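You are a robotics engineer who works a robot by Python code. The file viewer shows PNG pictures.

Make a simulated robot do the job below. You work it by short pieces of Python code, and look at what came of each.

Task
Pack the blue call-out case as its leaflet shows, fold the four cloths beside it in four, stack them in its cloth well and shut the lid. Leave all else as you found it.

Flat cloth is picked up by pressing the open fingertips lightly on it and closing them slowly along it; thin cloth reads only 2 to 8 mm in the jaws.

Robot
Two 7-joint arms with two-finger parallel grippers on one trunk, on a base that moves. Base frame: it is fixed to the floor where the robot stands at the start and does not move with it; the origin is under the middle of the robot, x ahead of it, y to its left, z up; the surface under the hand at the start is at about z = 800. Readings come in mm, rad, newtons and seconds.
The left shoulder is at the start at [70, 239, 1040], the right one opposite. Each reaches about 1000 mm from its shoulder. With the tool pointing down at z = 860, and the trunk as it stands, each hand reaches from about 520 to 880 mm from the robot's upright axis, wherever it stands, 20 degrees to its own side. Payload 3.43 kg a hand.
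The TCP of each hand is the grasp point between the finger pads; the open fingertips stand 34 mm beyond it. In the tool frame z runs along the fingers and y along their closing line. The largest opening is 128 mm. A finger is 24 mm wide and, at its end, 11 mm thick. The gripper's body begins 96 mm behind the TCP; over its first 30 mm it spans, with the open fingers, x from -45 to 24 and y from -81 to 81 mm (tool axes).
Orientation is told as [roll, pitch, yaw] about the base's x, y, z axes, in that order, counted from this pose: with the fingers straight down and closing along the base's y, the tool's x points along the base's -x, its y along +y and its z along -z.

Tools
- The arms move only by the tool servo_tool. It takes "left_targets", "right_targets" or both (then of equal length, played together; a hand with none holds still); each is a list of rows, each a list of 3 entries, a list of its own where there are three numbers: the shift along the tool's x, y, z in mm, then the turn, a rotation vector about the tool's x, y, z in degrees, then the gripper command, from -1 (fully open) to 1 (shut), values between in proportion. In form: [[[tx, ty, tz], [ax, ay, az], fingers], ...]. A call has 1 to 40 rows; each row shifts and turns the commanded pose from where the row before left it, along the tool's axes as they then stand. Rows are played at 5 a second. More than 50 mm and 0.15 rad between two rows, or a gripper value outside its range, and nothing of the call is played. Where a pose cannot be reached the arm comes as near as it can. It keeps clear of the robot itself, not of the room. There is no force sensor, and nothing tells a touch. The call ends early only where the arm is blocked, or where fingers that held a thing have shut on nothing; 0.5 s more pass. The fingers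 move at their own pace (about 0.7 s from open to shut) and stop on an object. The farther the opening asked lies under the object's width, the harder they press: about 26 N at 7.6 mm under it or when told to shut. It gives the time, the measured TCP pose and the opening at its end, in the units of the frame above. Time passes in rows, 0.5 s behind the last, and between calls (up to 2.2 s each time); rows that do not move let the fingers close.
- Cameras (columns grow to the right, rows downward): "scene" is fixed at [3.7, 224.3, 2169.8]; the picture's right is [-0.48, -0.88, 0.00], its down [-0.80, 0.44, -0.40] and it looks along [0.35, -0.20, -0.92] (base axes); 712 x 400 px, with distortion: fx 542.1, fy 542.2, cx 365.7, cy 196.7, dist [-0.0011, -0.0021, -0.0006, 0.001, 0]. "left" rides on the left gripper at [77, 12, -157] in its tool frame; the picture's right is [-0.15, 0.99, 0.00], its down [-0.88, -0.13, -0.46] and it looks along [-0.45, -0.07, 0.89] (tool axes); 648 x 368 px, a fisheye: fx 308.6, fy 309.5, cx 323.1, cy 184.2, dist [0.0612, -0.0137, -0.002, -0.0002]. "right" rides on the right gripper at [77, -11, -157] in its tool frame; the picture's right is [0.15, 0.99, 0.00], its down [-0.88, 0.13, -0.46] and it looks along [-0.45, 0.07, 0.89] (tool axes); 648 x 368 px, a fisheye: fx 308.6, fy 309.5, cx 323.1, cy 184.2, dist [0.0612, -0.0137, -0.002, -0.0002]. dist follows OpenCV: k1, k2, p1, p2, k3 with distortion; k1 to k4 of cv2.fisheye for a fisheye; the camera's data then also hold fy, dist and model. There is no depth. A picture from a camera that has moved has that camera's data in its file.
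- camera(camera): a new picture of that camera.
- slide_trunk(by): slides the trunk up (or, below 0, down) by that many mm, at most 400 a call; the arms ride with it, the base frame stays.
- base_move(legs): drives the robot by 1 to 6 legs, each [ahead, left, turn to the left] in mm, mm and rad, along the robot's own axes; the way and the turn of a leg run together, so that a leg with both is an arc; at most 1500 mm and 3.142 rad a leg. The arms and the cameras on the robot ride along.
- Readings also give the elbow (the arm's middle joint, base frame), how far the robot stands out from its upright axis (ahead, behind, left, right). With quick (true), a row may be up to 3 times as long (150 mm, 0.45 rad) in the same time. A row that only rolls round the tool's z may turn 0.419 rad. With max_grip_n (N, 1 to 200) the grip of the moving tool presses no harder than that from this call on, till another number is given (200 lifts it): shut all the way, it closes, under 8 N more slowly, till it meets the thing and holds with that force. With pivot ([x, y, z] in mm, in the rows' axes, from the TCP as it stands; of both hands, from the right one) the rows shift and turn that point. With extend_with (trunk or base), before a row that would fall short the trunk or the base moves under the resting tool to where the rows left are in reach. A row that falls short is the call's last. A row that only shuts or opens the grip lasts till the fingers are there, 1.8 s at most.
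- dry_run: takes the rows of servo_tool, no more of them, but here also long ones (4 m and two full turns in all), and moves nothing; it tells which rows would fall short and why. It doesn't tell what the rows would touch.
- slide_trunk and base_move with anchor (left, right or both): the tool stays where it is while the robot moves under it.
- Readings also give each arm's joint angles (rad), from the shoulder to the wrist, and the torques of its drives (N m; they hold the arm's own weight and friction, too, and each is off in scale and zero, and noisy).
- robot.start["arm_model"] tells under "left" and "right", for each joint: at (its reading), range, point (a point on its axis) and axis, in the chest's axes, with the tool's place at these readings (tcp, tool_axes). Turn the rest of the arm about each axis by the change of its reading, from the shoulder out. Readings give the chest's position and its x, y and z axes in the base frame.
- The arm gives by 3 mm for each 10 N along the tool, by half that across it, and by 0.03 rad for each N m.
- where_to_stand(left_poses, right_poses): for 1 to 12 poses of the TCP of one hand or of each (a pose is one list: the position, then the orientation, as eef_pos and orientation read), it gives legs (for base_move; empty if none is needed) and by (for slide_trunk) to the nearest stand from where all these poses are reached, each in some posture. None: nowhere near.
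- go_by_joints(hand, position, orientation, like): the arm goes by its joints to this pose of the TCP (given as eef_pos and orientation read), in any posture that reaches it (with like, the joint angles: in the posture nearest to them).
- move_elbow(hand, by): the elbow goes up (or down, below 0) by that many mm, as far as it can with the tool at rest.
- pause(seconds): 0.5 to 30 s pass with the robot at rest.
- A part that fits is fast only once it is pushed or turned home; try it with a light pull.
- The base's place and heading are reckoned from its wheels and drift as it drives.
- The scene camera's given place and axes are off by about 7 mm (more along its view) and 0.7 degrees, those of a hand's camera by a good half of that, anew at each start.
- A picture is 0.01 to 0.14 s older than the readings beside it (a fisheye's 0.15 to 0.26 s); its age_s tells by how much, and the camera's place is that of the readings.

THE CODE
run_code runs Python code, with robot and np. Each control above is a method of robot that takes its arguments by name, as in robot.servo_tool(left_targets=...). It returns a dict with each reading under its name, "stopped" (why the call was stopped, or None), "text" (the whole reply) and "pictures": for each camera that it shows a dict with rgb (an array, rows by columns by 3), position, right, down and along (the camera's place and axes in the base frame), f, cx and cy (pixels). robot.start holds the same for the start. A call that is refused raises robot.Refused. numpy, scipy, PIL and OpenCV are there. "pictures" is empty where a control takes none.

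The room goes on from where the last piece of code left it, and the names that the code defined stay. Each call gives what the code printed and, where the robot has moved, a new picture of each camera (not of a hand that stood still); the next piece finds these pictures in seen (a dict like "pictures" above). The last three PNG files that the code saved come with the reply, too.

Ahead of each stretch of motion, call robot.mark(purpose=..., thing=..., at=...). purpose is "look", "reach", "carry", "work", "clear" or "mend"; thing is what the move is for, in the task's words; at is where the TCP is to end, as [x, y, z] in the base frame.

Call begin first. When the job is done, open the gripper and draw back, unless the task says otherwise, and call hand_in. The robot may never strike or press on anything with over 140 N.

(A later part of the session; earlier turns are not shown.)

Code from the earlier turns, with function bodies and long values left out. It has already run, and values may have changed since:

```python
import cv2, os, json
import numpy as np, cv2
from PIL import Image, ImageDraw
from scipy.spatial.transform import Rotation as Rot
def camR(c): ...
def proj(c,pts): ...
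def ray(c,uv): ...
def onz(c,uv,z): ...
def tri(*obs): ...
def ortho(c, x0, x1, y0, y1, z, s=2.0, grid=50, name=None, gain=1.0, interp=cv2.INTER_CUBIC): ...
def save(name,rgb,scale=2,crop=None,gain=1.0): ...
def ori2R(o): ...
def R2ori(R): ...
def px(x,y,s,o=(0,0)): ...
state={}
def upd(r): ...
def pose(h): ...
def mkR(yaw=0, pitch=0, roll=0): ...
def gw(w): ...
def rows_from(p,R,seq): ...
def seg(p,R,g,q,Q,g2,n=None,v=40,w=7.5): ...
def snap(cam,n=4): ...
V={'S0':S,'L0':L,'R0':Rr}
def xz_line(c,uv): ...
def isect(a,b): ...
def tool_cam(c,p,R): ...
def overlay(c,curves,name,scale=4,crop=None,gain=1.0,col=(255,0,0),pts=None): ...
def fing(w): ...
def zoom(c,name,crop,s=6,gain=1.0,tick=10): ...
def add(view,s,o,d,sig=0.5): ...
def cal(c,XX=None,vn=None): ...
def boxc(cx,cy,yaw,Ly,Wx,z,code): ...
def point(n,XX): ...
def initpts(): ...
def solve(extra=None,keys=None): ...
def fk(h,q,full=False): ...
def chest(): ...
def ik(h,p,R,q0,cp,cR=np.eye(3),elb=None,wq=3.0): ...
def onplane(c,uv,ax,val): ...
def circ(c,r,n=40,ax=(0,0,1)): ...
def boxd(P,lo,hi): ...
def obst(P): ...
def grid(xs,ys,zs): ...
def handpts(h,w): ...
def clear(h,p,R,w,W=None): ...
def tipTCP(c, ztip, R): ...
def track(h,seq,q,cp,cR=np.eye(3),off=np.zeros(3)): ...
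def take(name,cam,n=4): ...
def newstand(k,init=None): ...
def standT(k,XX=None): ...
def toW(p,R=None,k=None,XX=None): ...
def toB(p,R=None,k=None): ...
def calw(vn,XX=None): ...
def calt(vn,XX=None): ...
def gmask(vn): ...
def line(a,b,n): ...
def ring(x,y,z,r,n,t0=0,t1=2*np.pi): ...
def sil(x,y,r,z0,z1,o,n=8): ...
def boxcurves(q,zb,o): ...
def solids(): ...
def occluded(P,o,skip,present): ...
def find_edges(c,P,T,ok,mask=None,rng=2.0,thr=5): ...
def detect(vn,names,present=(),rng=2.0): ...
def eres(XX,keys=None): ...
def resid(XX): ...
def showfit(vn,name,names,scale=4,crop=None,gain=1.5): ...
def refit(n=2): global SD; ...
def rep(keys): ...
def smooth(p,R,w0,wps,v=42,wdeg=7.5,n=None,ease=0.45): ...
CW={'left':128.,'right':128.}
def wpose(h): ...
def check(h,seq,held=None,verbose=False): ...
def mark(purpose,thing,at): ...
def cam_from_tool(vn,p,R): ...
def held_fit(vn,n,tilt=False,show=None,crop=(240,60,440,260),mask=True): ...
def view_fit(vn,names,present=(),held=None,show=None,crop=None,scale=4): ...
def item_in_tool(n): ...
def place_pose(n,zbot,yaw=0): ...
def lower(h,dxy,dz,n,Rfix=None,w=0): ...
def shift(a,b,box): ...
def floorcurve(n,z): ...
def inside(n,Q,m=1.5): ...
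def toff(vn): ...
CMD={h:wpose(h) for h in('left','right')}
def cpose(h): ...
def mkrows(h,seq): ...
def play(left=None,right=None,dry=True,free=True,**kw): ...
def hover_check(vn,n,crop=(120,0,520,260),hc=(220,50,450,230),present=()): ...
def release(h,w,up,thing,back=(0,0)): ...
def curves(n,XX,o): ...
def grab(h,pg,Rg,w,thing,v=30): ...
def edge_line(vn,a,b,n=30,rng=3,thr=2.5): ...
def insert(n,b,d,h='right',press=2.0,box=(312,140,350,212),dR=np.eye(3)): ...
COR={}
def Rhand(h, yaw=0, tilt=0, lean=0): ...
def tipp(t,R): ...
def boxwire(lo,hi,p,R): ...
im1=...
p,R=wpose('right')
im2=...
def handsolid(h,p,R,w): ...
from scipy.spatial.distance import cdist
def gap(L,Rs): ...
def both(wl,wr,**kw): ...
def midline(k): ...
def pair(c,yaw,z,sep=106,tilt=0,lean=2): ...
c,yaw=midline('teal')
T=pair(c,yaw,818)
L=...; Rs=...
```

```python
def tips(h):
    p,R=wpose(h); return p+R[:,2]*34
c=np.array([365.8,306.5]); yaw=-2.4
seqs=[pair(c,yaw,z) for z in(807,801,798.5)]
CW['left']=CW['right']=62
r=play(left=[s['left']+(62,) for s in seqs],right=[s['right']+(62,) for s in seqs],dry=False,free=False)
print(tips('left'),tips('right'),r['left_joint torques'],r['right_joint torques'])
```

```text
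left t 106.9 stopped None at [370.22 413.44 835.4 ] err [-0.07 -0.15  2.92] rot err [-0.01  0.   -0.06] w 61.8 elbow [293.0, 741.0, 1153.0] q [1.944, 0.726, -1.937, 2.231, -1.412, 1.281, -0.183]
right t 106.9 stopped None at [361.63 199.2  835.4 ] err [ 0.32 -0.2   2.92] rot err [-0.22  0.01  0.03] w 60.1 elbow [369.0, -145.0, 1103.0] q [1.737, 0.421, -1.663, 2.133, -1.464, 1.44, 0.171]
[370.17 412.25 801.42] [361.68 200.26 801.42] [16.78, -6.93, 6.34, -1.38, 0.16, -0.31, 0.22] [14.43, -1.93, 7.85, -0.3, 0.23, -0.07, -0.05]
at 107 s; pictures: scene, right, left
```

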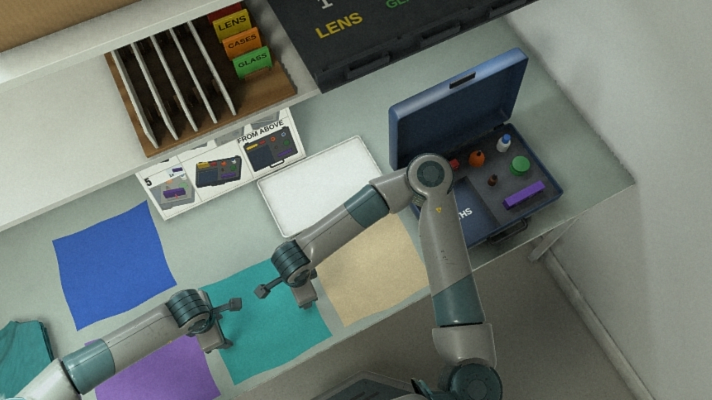

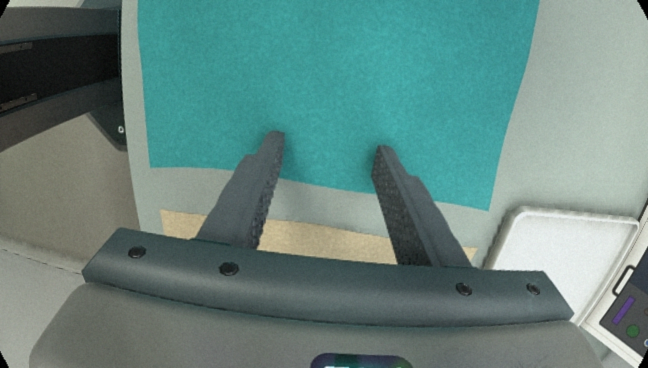

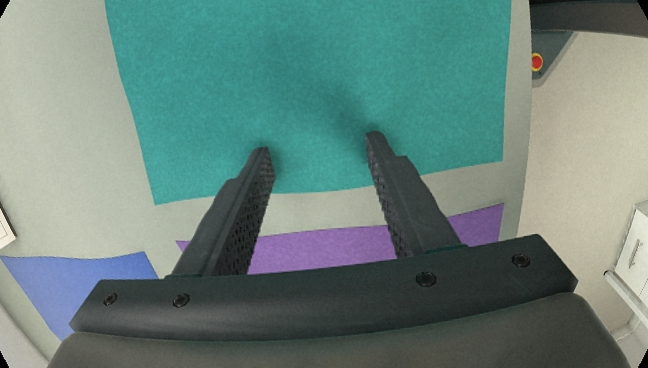

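```python
def close_rows(h,dz=0.0,step=9):
    p,R=cpose(h); ws=list(np.arange(CW[h]-step,13,-step))+[0,0]
    return [(p+[0,0,dz],R,float(w)) for w in ws]
mark('work','teal cloth (pinch its middle line)',cpose('right')[0])
r=play(left=close_rows('left',0.6),right=close_rows('right',0.6),dry=False,free=False)
print(tips('left'),tips('right'))
take('L4','left',2); take('R35','right',2); take('S5','scene',3)
a=zoom(V['L4'],None,(200,0,450,280),3.2); b_=zoom(V['R35'],None,(200,0,450,280),3.2); Image.fromarray(np.hstack([a,b_])).save('a.png')
```

```text
left t 113.9 stopped None at [370.92 413.14 835.4 ] err [ 0.63 -0.45  2.32] rot err [ 0.28 -0.13 -0.  ] w 6.3 elbow [294.0, 739.0, 1153.0] q [1.944, 0.723, -1.936, 2.231, -1.414, 1.285, -0.178]
right t 113.9 stopped None at [361.83 198.9  835.5 ] err [ 0.52 -0.5   2.42] rot err [-0.23 -0.11  0.02] w 5.7 elbow [369.0, -146.0, 1103.0] q [1.735, 0.422, -1.663, 2.135, -1.466, 1.44, 0.171]
[370.95 412.12 801.42] [361.95 199.95 801.52]
at 114 s; pictures: scene, right, left, a.png
```

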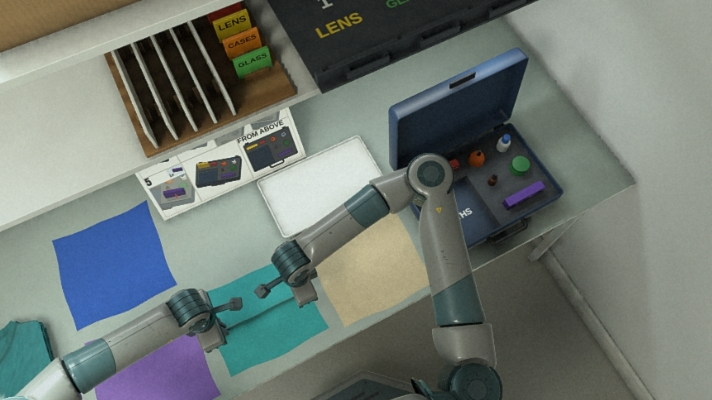

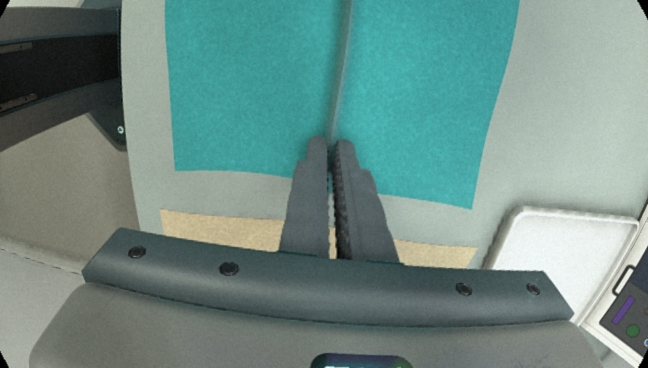

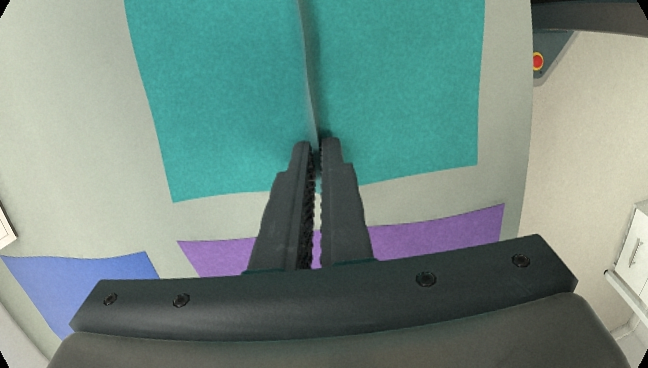

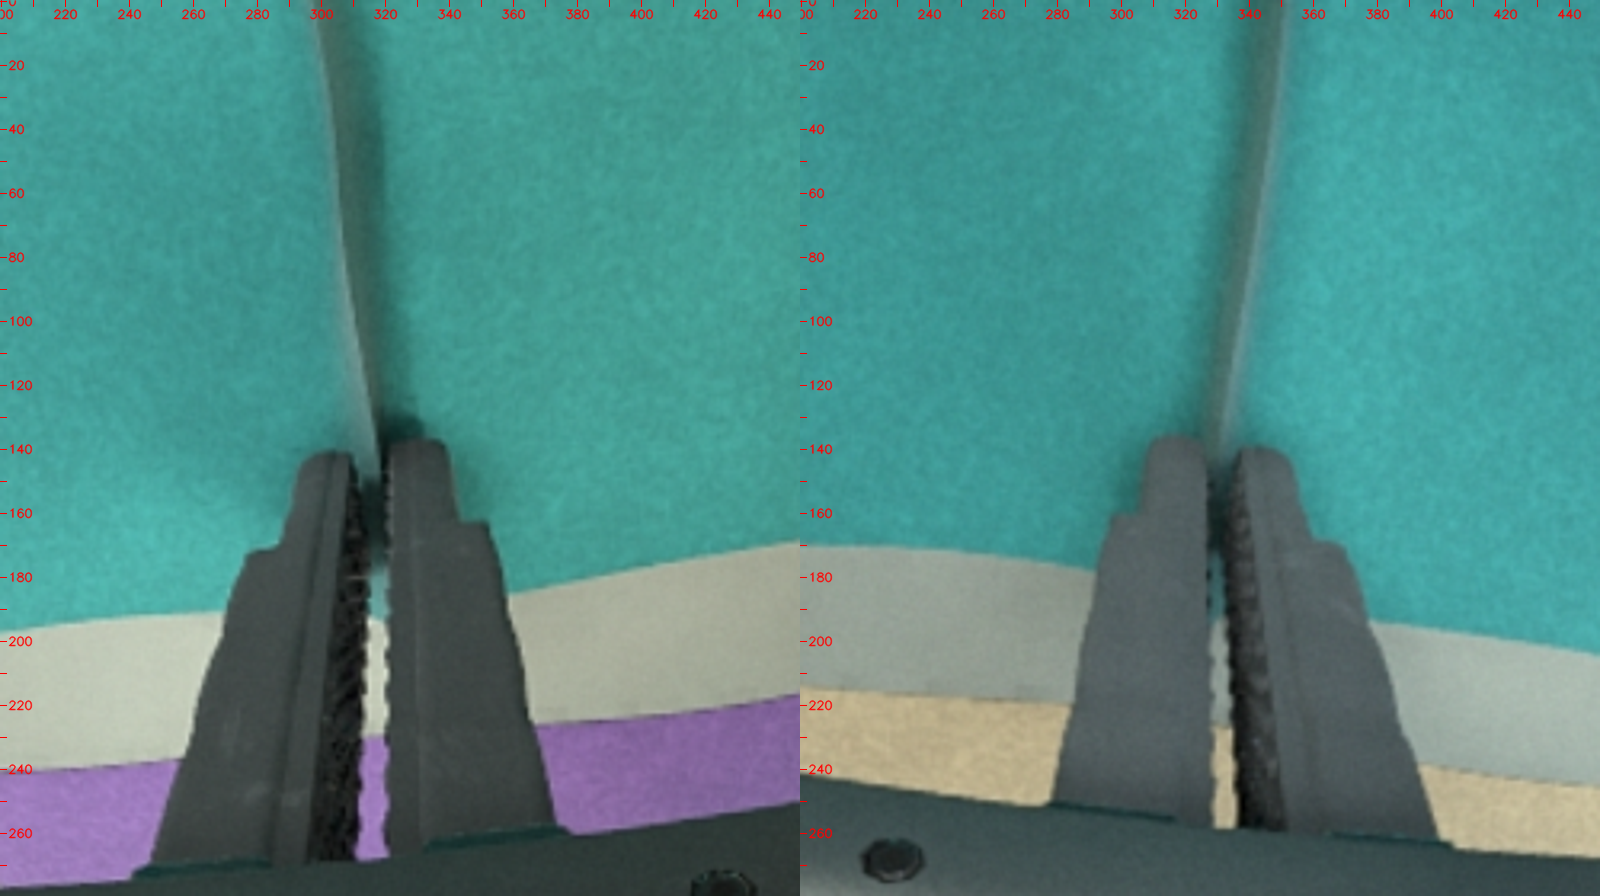

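```python
def two_ortho(vl,vr,x0,x1,yl,yr,z=801.5,s=2.5):
    ortho(calw(vl),x0,x1,yl[0],yl[1],z,s,20,'t1.png'); ortho(calw(vr),x0,x1,yr[0],yr[1],z,s,20,'t2.png')
    im=np.hstack([np.array(Image.open('t1.png')),np.array(Image.open('t2.png'))]); os.remove('t1.png'); os.remove('t2.png'); Image.fromarray(im).save('a.png')
two_ortho('L4','R35',200,540,(300,520),(100,320))
```

```text
at 114 s; pictures: a.png
```

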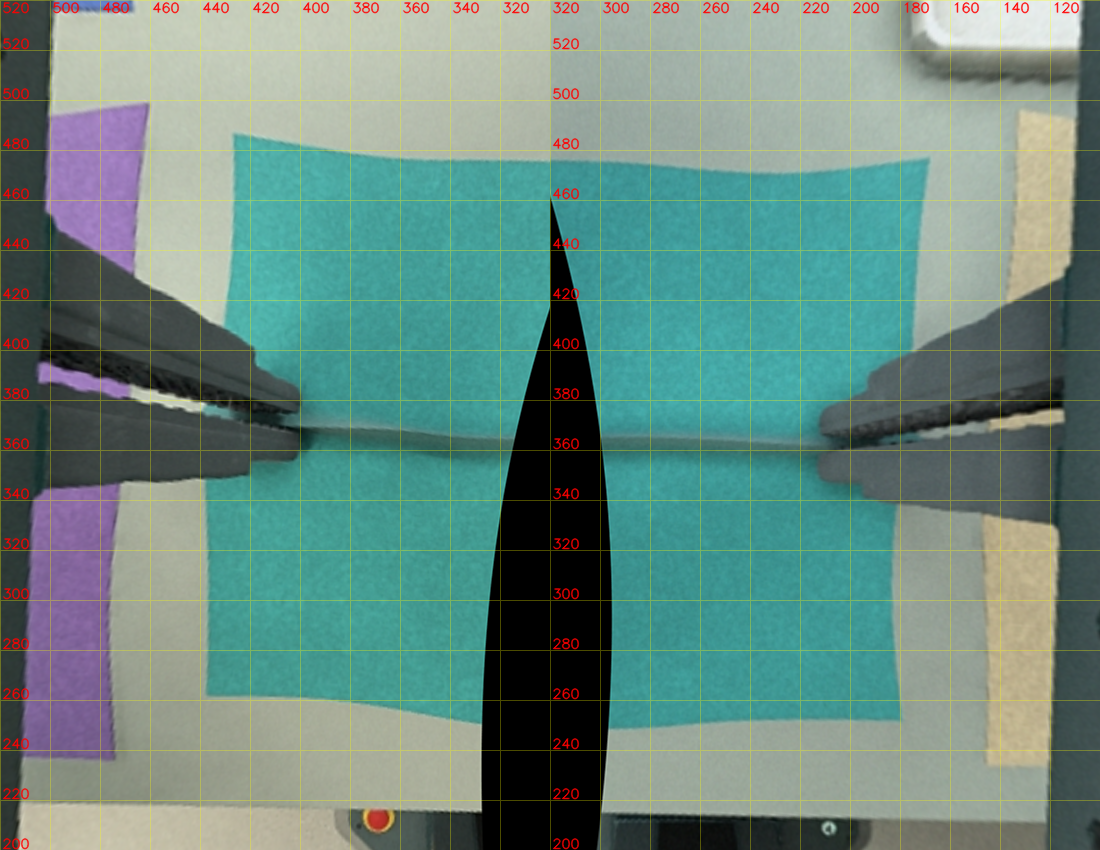

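```python
def pairseq(wps,yaw,w=0,sep=106,v=30,wdeg=7,start=None,ease=0.45):
    """wps: (centre xy, tip z, tilt[, width]); the two hands move as one rigid bar, interpolated at the fingertips"""
    s0=start
    R0_=Rot.from_euler('y',-s0[2],degrees=True).as_matrix()
    sq=smooth(np.r_[s0[0],s0[1]],R0_,s0[3] if len(s0)>3 else w,[(np.r_[q[0],q[1]],Rot.from_euler('y',-q[2],degrees=True).as_matrix(),q[3] if len(q)>3 else w) for q in wps],v=v,wdeg=wdeg,ease=ease)
    L=[];Rs=[]
    for p,R,ww in sq:
        T=pair(p[:2],yaw,p[2],sep,-np.degrees(Rot.from_matrix(R).as_rotvec()[1])); L.append(T['left']+(ww,)); Rs.append(T['right']+(ww,))
    return L,Rs
u=np.array([np.cos(np.radians(yaw)),np.sin(np.radians(yaw))])
L,Rs=pairseq([(c-u*5,860,0),(c-u*35,932,0)],yaw,start=(c,799,0),v=28)
print(len(L),gap(L,Rs))
mark('work','teal cloth (first fold)',Rs[-1][0])
r=play(left=L,right=Rs)
take('S6','scene',3); zoom(V['S6'],'a.png',(150,200,400,400),5);
```

```text
7 27.10322902354937
left t 115.9 stopped None at [336.41 415.71 965.8 ] err [ 1.09  0.65 -0.18] rot err [-0.41 -0.1  -0.06] w 1.9 elbow [249.0, 752.0, 1223.0] q [2.176, 0.763, -1.798, 2.238, -1.103, 1.429, -0.213]
right t 115.9 stopped None at [327.13 200.67 965.2 ] err [ 0.79 -0.2  -0.78] rot err [-0.28  0.13  0.03] w 2.1 elbow [346.0, -144.0, 1189.0] q [1.943, 0.419, -1.499, 2.135, -1.173, 1.545, 0.201]
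at 117 s; pictures: scene, right, left, a.png
```

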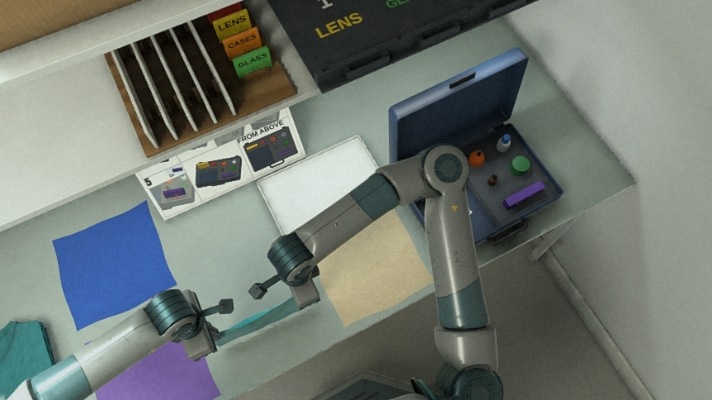

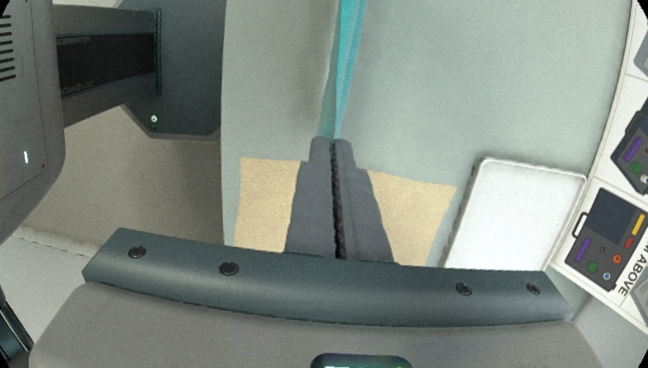

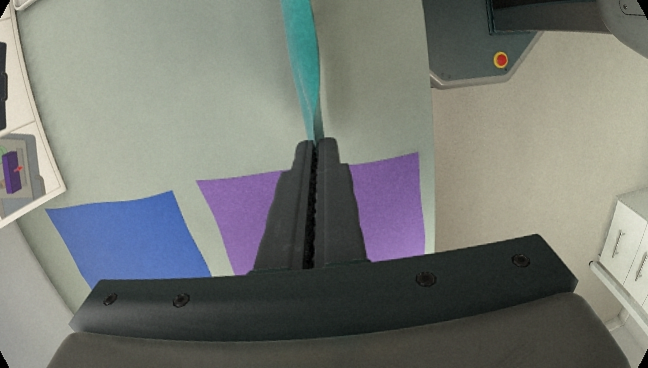

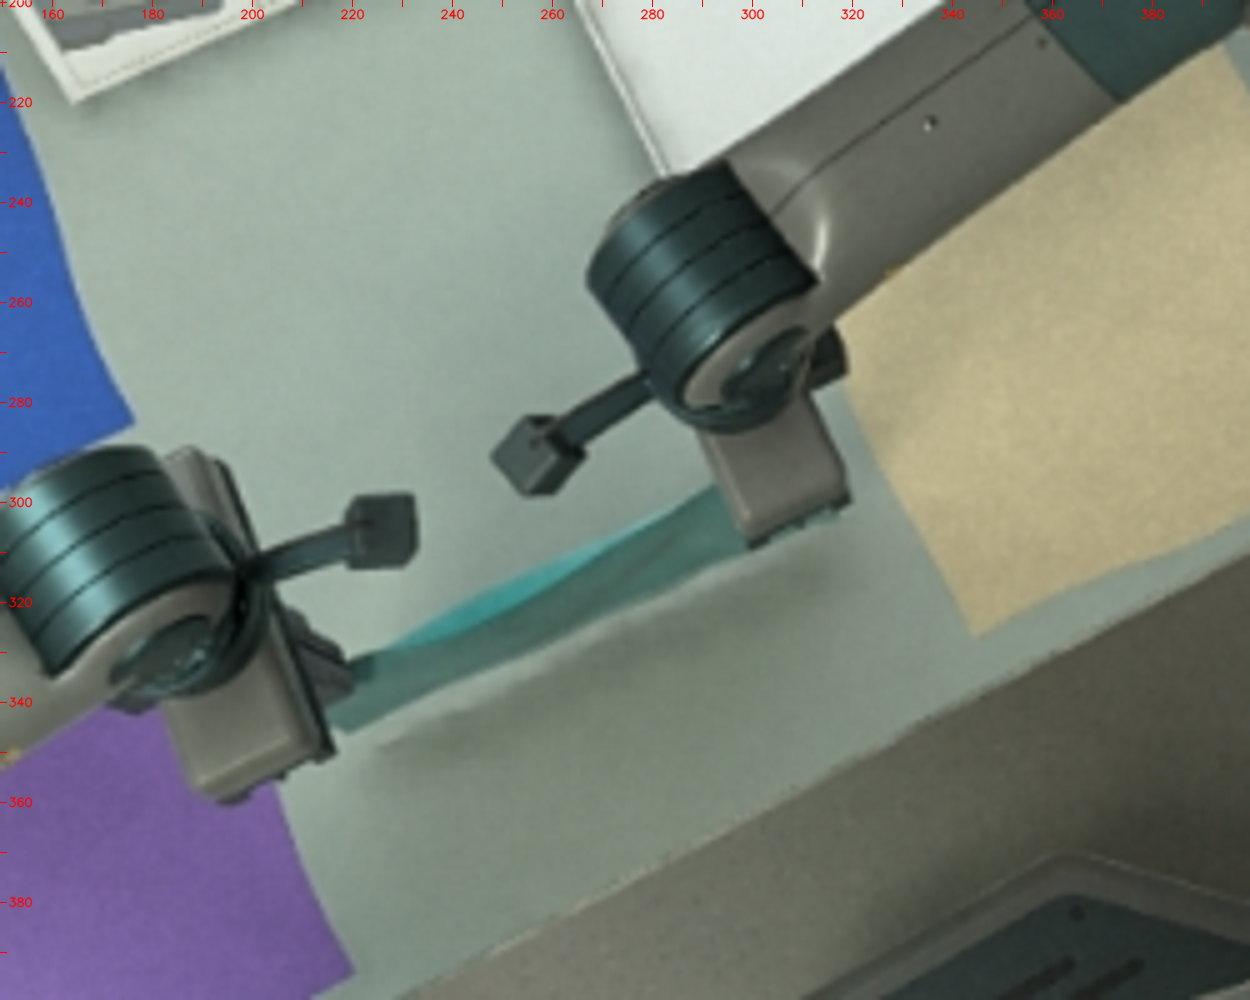

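```python
c0=c-u*35
L,Rs=pairseq([(c0+u*26,913,-2),(c0+u*70,868,-13),(c0+u*112,828,-25),(c0+u*134,812,-30)],yaw,start=(c0,932,0),v=24,wdeg=6)
print(len(L),gap(L,Rs)); check('left',L,held=4); check('right',Rs,held=4)
mark('work','teal cloth (first fold)',Rs[-1][0])
r=play(left=L,right=Rs)
take('L5','left',2); take('R36','right',2); two_ortho('L5','R36',280,560,(300,520),(100,320),803)
```

```text
9 27.10322902354938
left clear {'lid': 472, 'shelf': 112, 'wall': 999, 'leaf': 147, 'rim': 491} ikerr 0.0 end q [ 1.77  0.46 -1.91  1.38 -0.94  1.71 -0.75] elbow [ 367.  643. 1106.]
right clear {'lid': 84, 'shelf': 117, 'wall': 543, 'leaf': 156, 'rim': 146} ikerr 0.0 end q [ 1.6   0.29 -1.6   1.32 -1.05  1.77 -0.45] elbow [ 394.  -91. 1050.]
left t 120.0 stopped None at [486.54 408.88 841.6 ] err [0.36 0.14 0.17] rot err [ 0.12 -0.22 -0.08] w 2.1 elbow [363.0, 643.0, 1110.0] q [1.775, 0.464, -1.906, 1.386, -0.946, 1.703, -0.75]
right t 120.0 stopped None at [477.95 193.85 841.1 ] err [ 0.76 -0.7  -0.33] rot err [ 0.26 -0.24  0.1 ] w 2.1 elbow [389.0, -93.0, 1054.0] q [1.607, 0.293, -1.609, 1.328, -1.052, 1.756, -0.449]
at 120 s; pictures: scene, right, left, a.png
```

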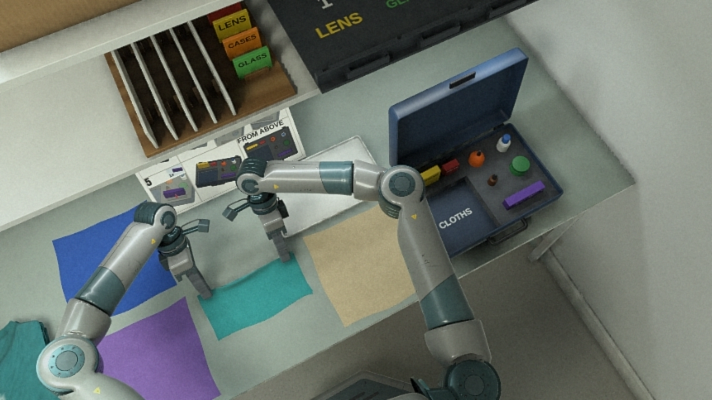

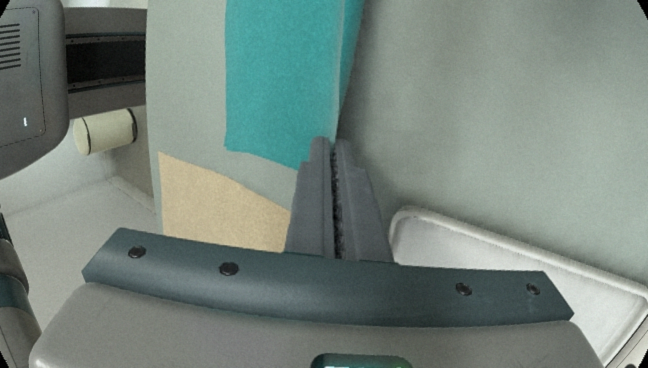

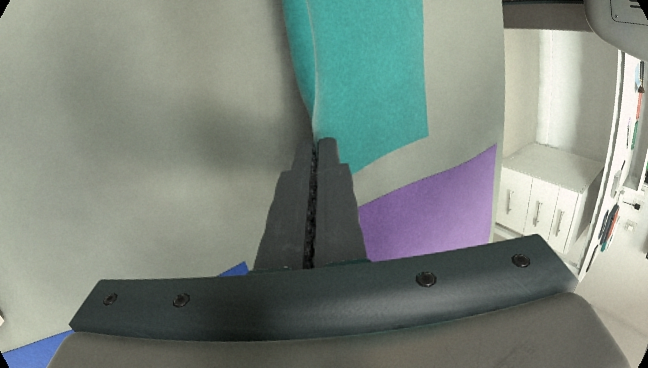

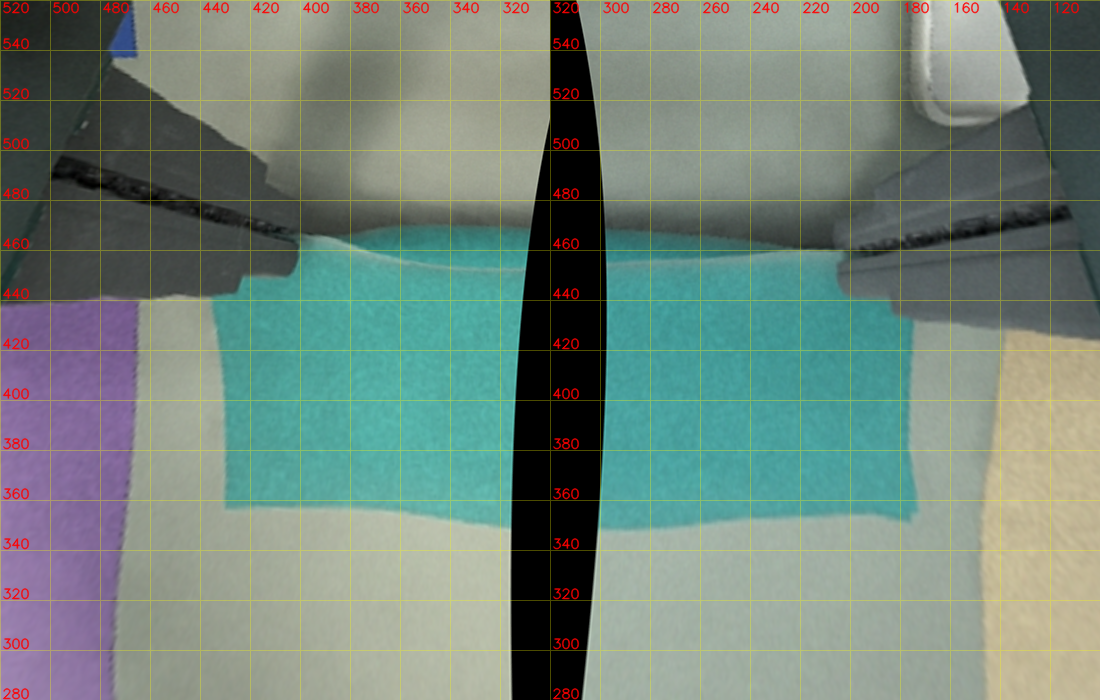

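```python
c1=c0+u*134
T=pair(c1+u*2,yaw,815,106,-30)
L,Rs=pairseq([(c1+u*24,818,-26,26),(c1+u*34,850,-15,40)],yaw,start=(c1+u*2,815,-30,22),v=22,ease=0.1)
L=[T['left']+(22,)]+L; Rs=[T['right']+(22,)]+Rs
mark('clear','teal cloth',Rs[-1][0])
r=play(left=L,right=Rs)
take('L6','left',2); take('R37','right',2); two_ortho('L6','R37',280,560,(300,520),(100,320),804)
```

```text
left t 121.8 stopped None at [512.34 407.48 882.5 ] err [ 0.38 -0.18 -0.32] rot err [ 0.04  0.06 -0.01] w 40.0 elbow [345.0, 661.0, 1150.0] q [1.885, 0.51, -1.888, 1.501, -1.065, 1.576, -0.696]
right t 121.8 stopped None at [503.66 193.24 882.8 ] err [ 0.68 -0.23 -0.02] rot err [-0.21  0.01  0.03] w 40.0 elbow [382.0, -105.0, 1098.0] q [1.712, 0.323, -1.597, 1.44, -1.19, 1.677, -0.389]
at 122 s; pictures: scene, right, left, a.png
```

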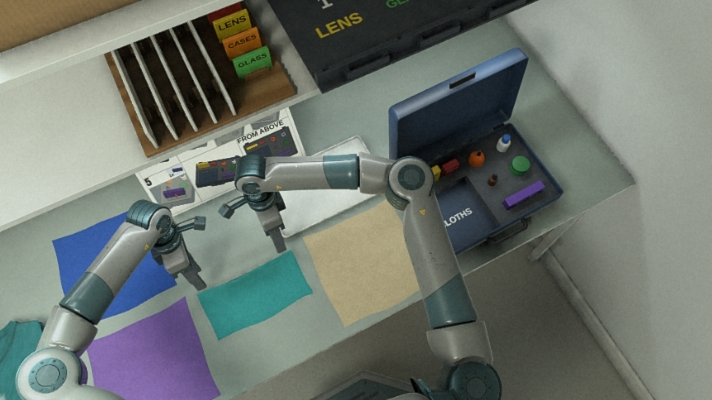

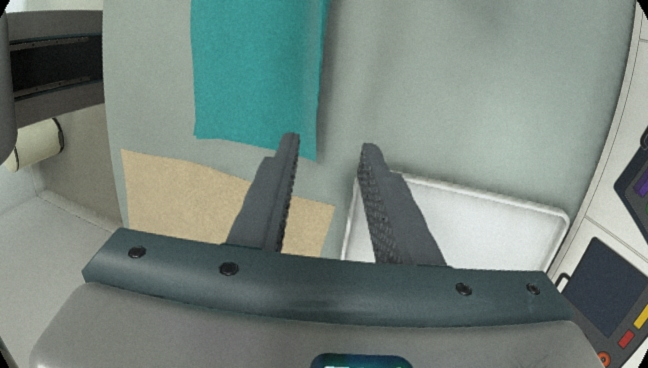

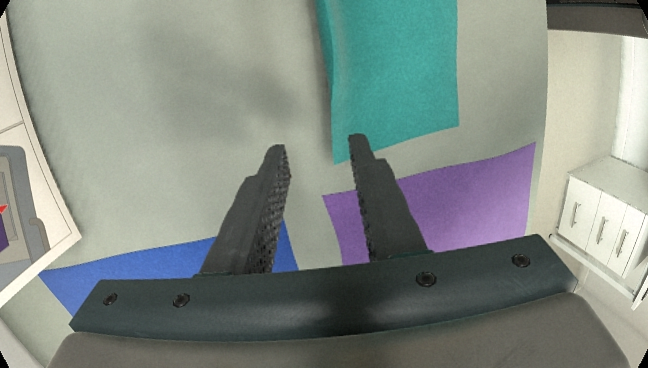

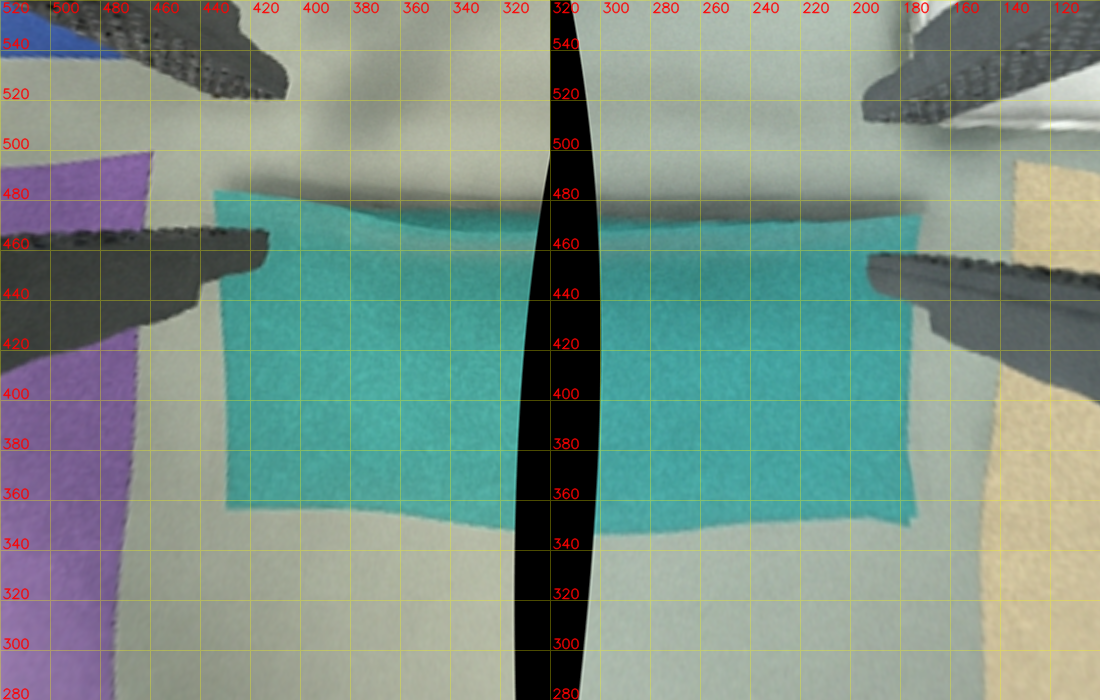

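```python
take('S7','scene',6)
ortho(calw('S7'),300,540,120,480,802,4,20,'a.png')
a=zoom(V['L6'],None,(290,0,480,190),4.2); b_=zoom(V['R37'],None,(170,0,360,190),4.2); Image.fromarray(np.hstack([a,b_])).save('b.png')
```

```text
at 122 s; pictures: a.png, b.png
```

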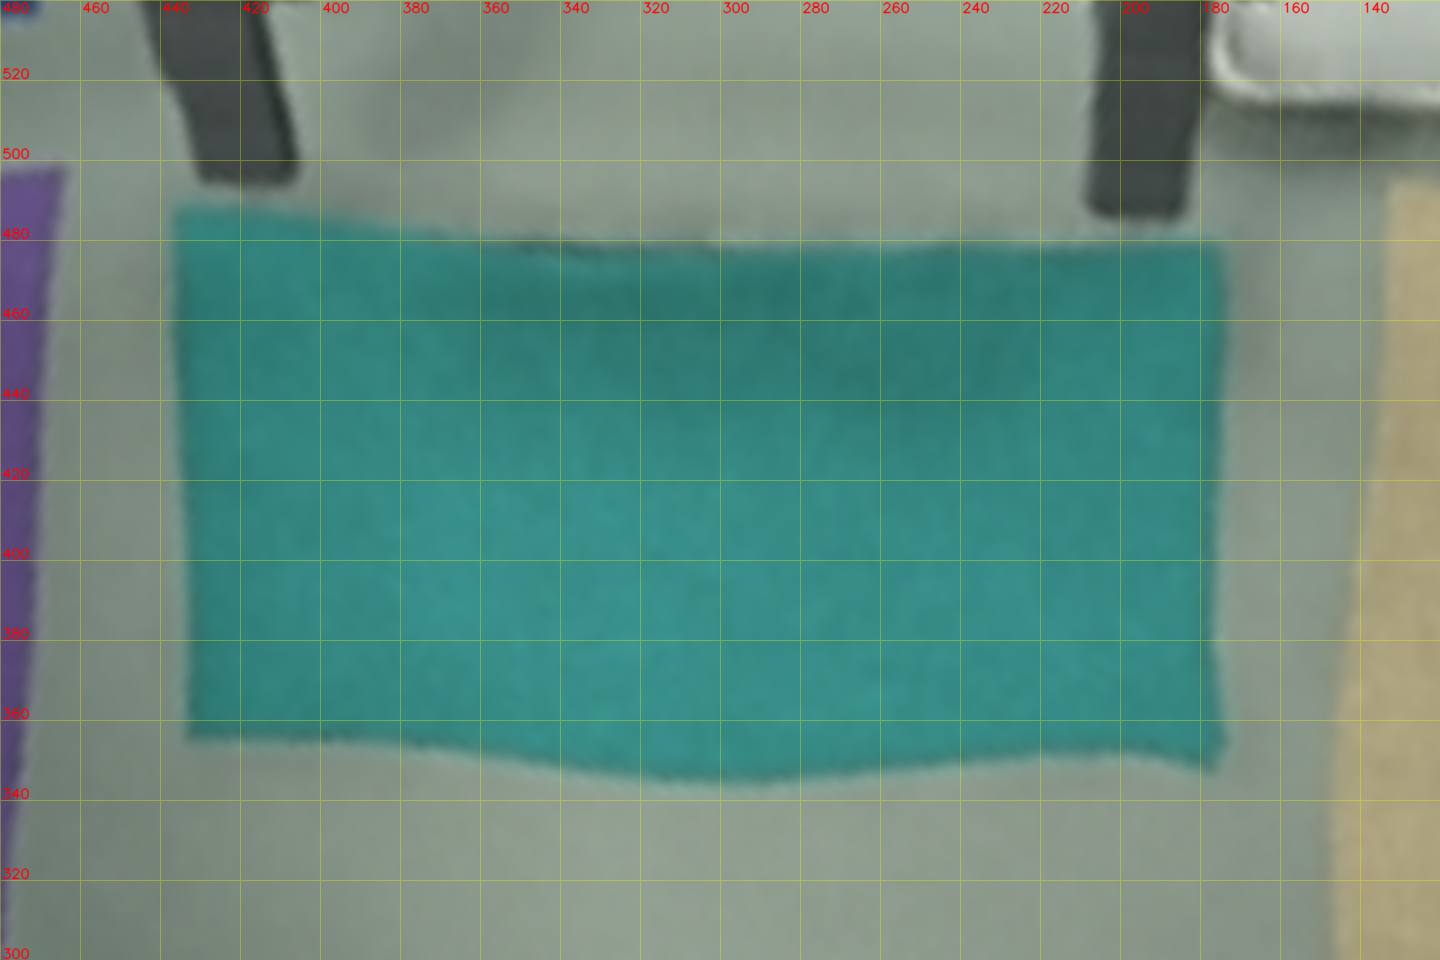

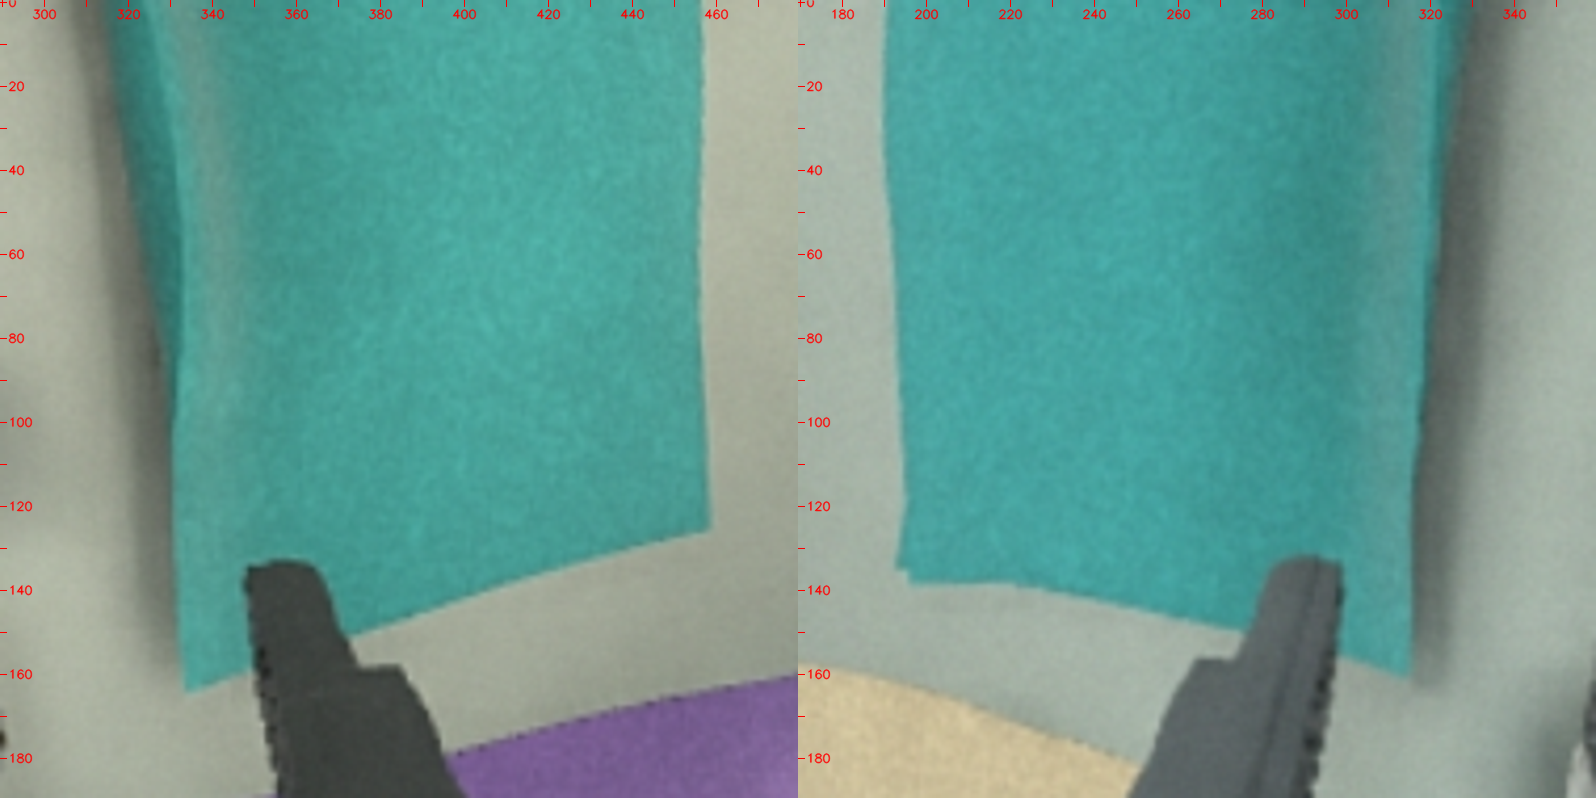

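```python
c2=np.array([421,304.3]); R2=mkR(-1,0)
pl,Rl=cpose('left')
L,Rs=both([([470,500,915],Rhand('left',0,-8,2),50),([425,545,925],Rhand('left',0,0,2),62)],
          [([462,235,890],Rot.from_euler('z',40,degrees=True).as_matrix()@Rhand('right',yaw,-8,1),56),(tipp(np.r_[c2,838],R2)+[4,-6,0],mkR(-10,0),70),(tipp(np.r_[c2,822],R2),R2,72)],v=45,wdeg=8)
print(len(L),gap(L,Rs)); check('left',L); check('right',Rs)
mark('reach','teal cloth (second fold)',tipp(np.r_[c2,803],R2))
assert gap(L,Rs)>20
r=play(left=L,right=Rs)
take('R38','right',2); ortho(calw('R38'),300,540,140,470,804,4,20,'a.png');
```

```text
13 26.935882831497228
left clear {'lid': 479, 'shelf': 71, 'wall': 999, 'leaf': 176, 'rim': 514} ikerr 0.0 end q [ 2.08  0.97 -1.9   2.   -1.25  1.52 -0.59] elbow [ 216.  817. 1158.]
right clear {'lid': 91, 'shelf': 83, 'wall': 588, 'leaf': 186, 'rim': 181} ikerr 0.0 end q [ 1.66  0.15 -1.53  1.76 -1.47  1.6  -1.52] elbow [ 402.  -33. 1078.]
left t 124.9 stopped None at [425.12 545.35 924.8 ] err [ 0.12  0.35 -0.2 ] rot err [-0.12 -0.11  0.12] w 60.1 elbow [211.0, 816.0, 1160.0] q [2.08, 0.972, -1.892, 2.004, -1.258, 1.52, -0.586]
right t 124.9 stopped None at [420.93 304.83 855.6 ] err [-0.07  0.53 -0.4 ] rot err [-0.12 -0.11 -0.16] w 71.1 elbow [396.0, -34.0, 1080.0] q [1.663, 0.154, -1.532, 1.758, -1.477, 1.606, -1.513]
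at 125 s; pictures: scene, right, left, a.png
```

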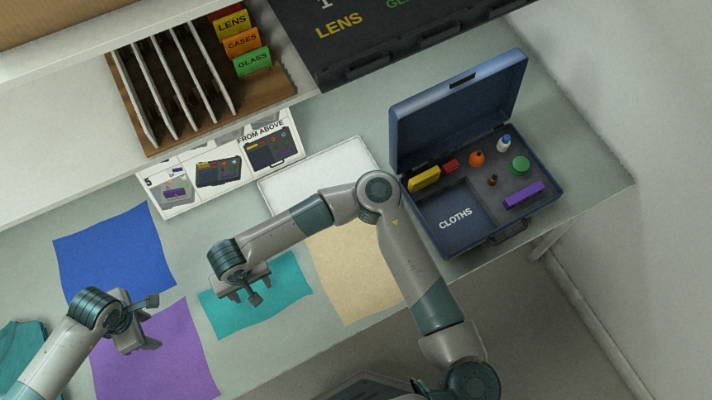

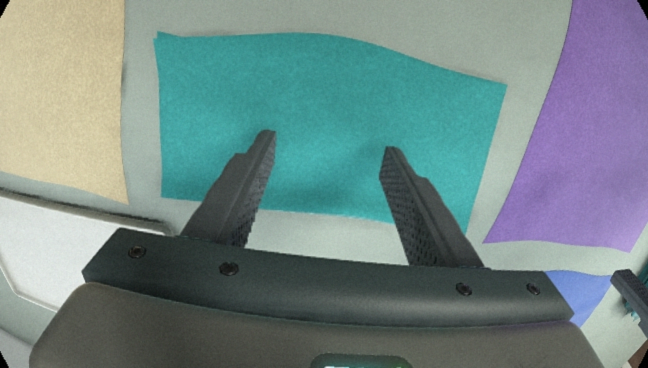

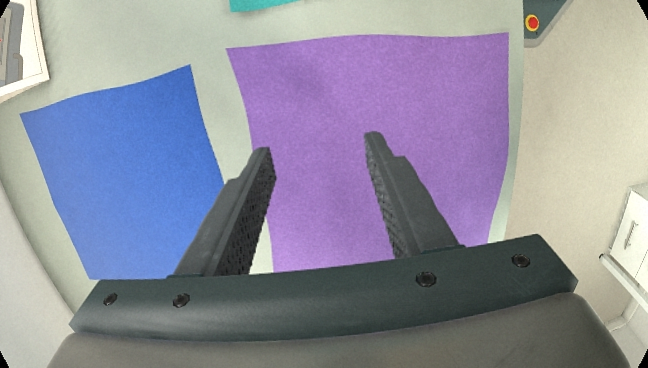

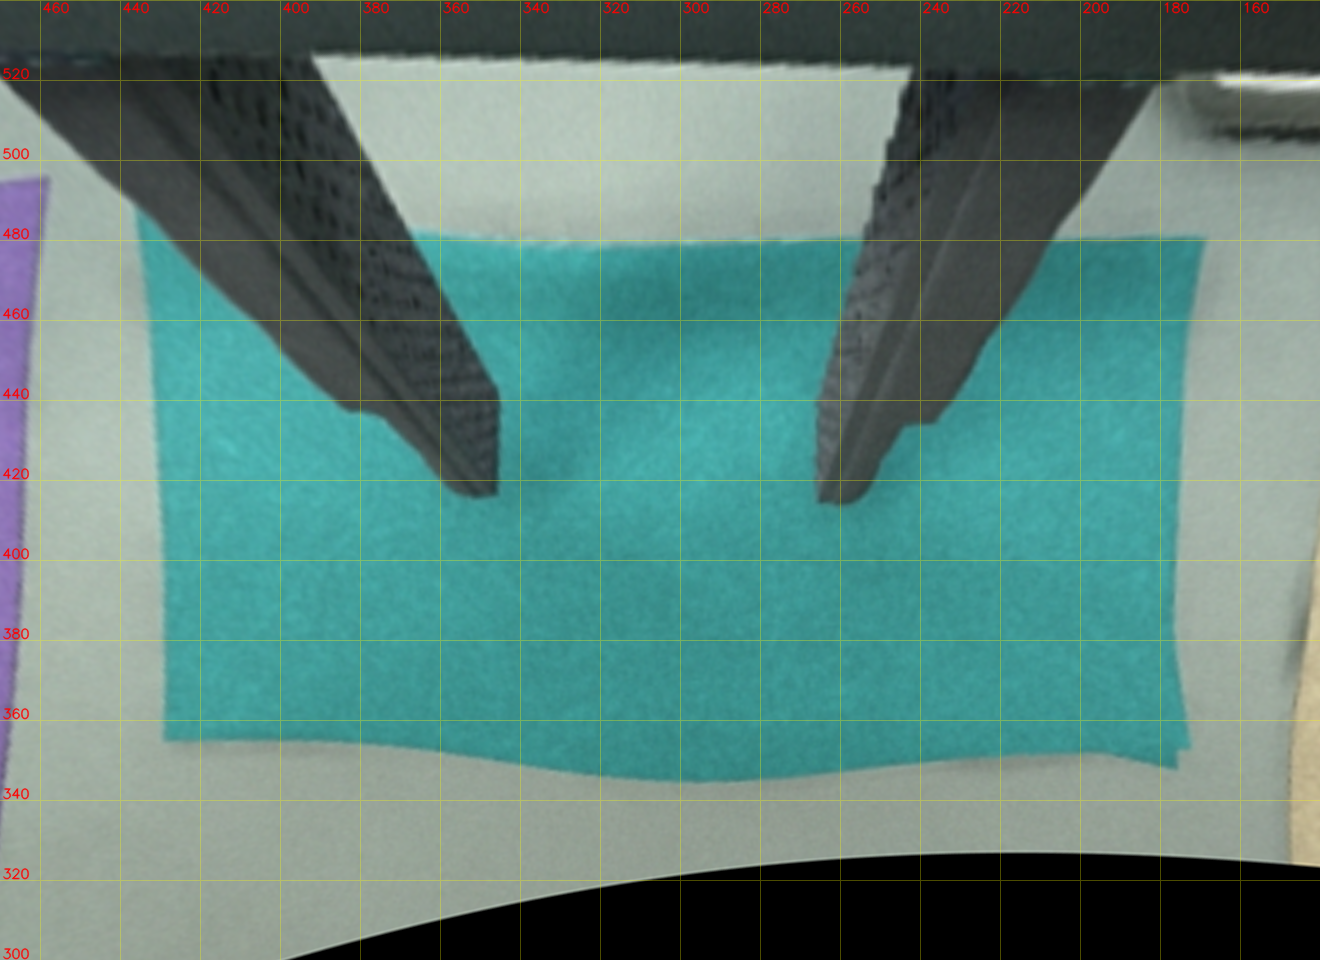

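```python
c2=np.array([421,302.8]); R2=mkR(-0.5,0)
mark('work','teal cloth (pinch its middle for the second fold)',tipp(np.r_[c2,803],R2))
r=play(right=[(tipp(np.r_[c2,z],R2),R2,72) for z in(809,803,800)],dry=False,free=False); print(tips('right'))
r=play(right=close_rows('right',0.2,10),dry=False,free=False); print(tips('right'))
take('R39','right',2); ortho(calw('R39'),300,540,140,470,804,4,20,'a.png');
```

```text
right t 125.7 stopped None at [421.44 302.93 835.5 ] err [0.44 0.13 1.5 ] rot err [-0.23 -0.11 -0.2 ] w 71.0 elbow [397.0, -36.0, 1067.0] q [1.635, 0.159, -1.553, 1.765, -1.51, 1.587, -1.52]
[421.51 302.8  801.5 ]
right t 128.7 stopped None at [421.54 303.33 835.9 ] err [0.54 0.53 1.7 ] rot err [-0.   -0.29 -0.2 ] w 9.8 elbow [397.0, -36.0, 1067.0] q [1.635, 0.159, -1.552, 1.768, -1.511, 1.585, -1.52]
[421.71 303.33 801.9 ]
at 129 s; pictures: scene, right, a.png
```

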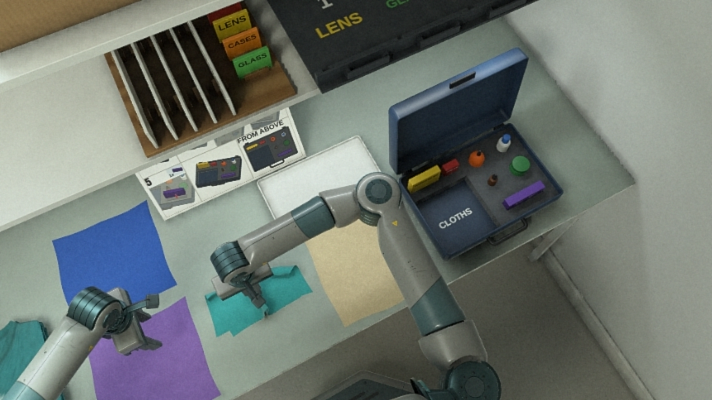

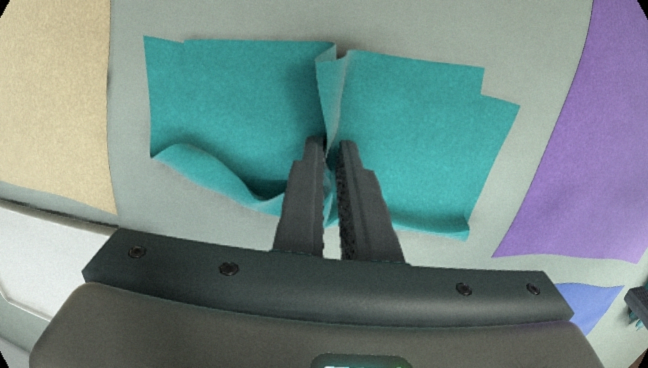

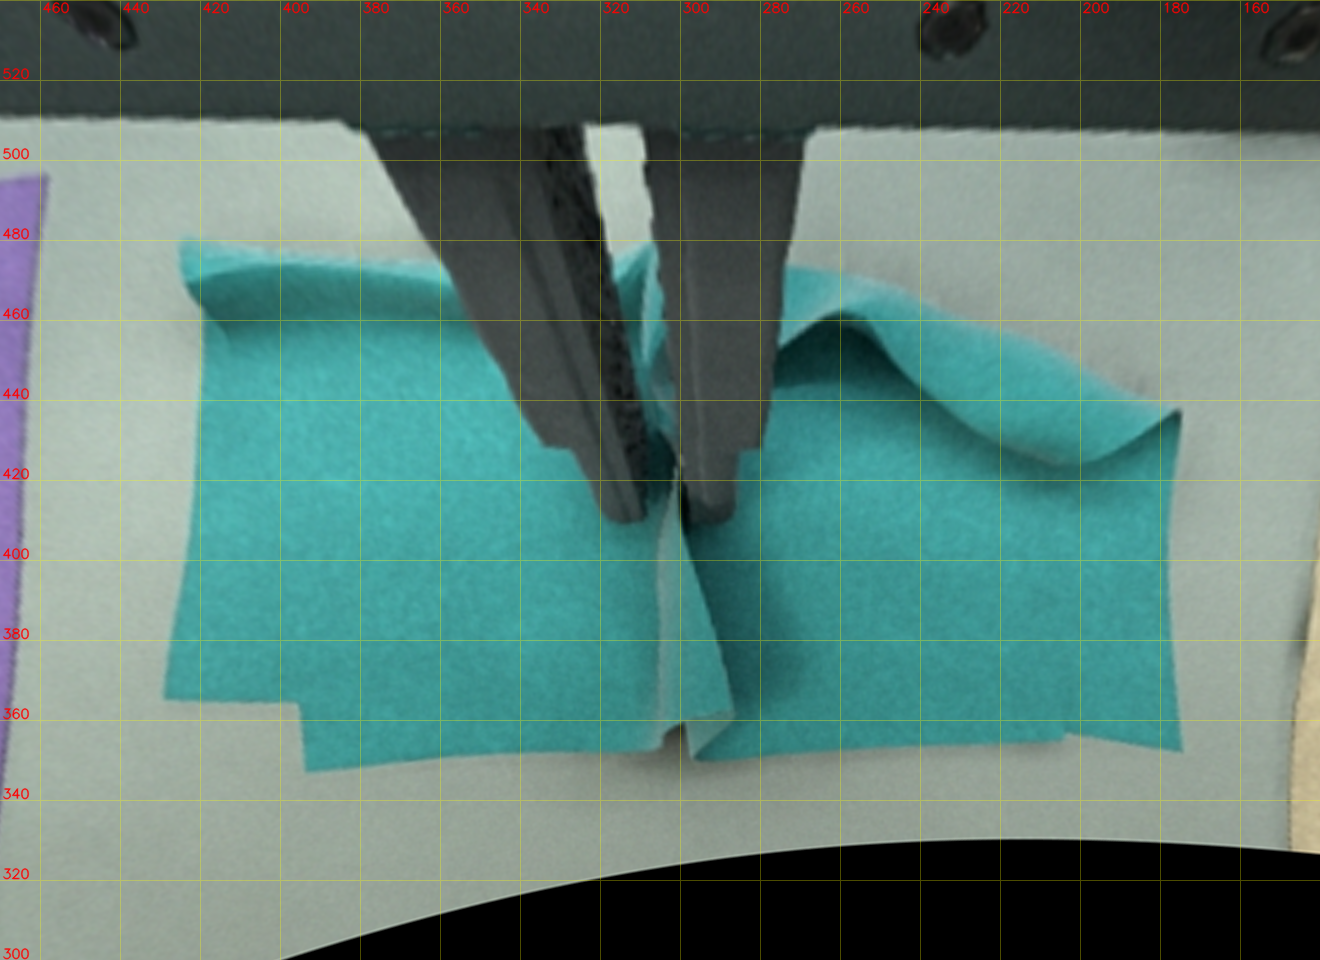

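```python
p,R=cpose('right')
mark('mend','teal cloth (spread the top layer back)',p+[0,0,25])
sq=[(p+[0,0,-0.02*i],R,float(w)) for i,w in enumerate([20,30,40,50,60,68,74,74])]
r=play(right=sq,dry=False,free=False)
take('R40','right',2); ortho(calw('R40'),300,540,140,470,804,4,20,'a.png');
```

```text
right t 131.9 stopped None at [421.64 303.03 835.4 ] err [0.64 0.23 1.34] rot err [-0.11  0.   -0.2 ] w 73.3 elbow [397.0, -36.0, 1066.0] q [1.634, 0.159, -1.552, 1.763, -1.508, 1.587, -1.524]
at 132 s; pictures: scene, right, a.png
```

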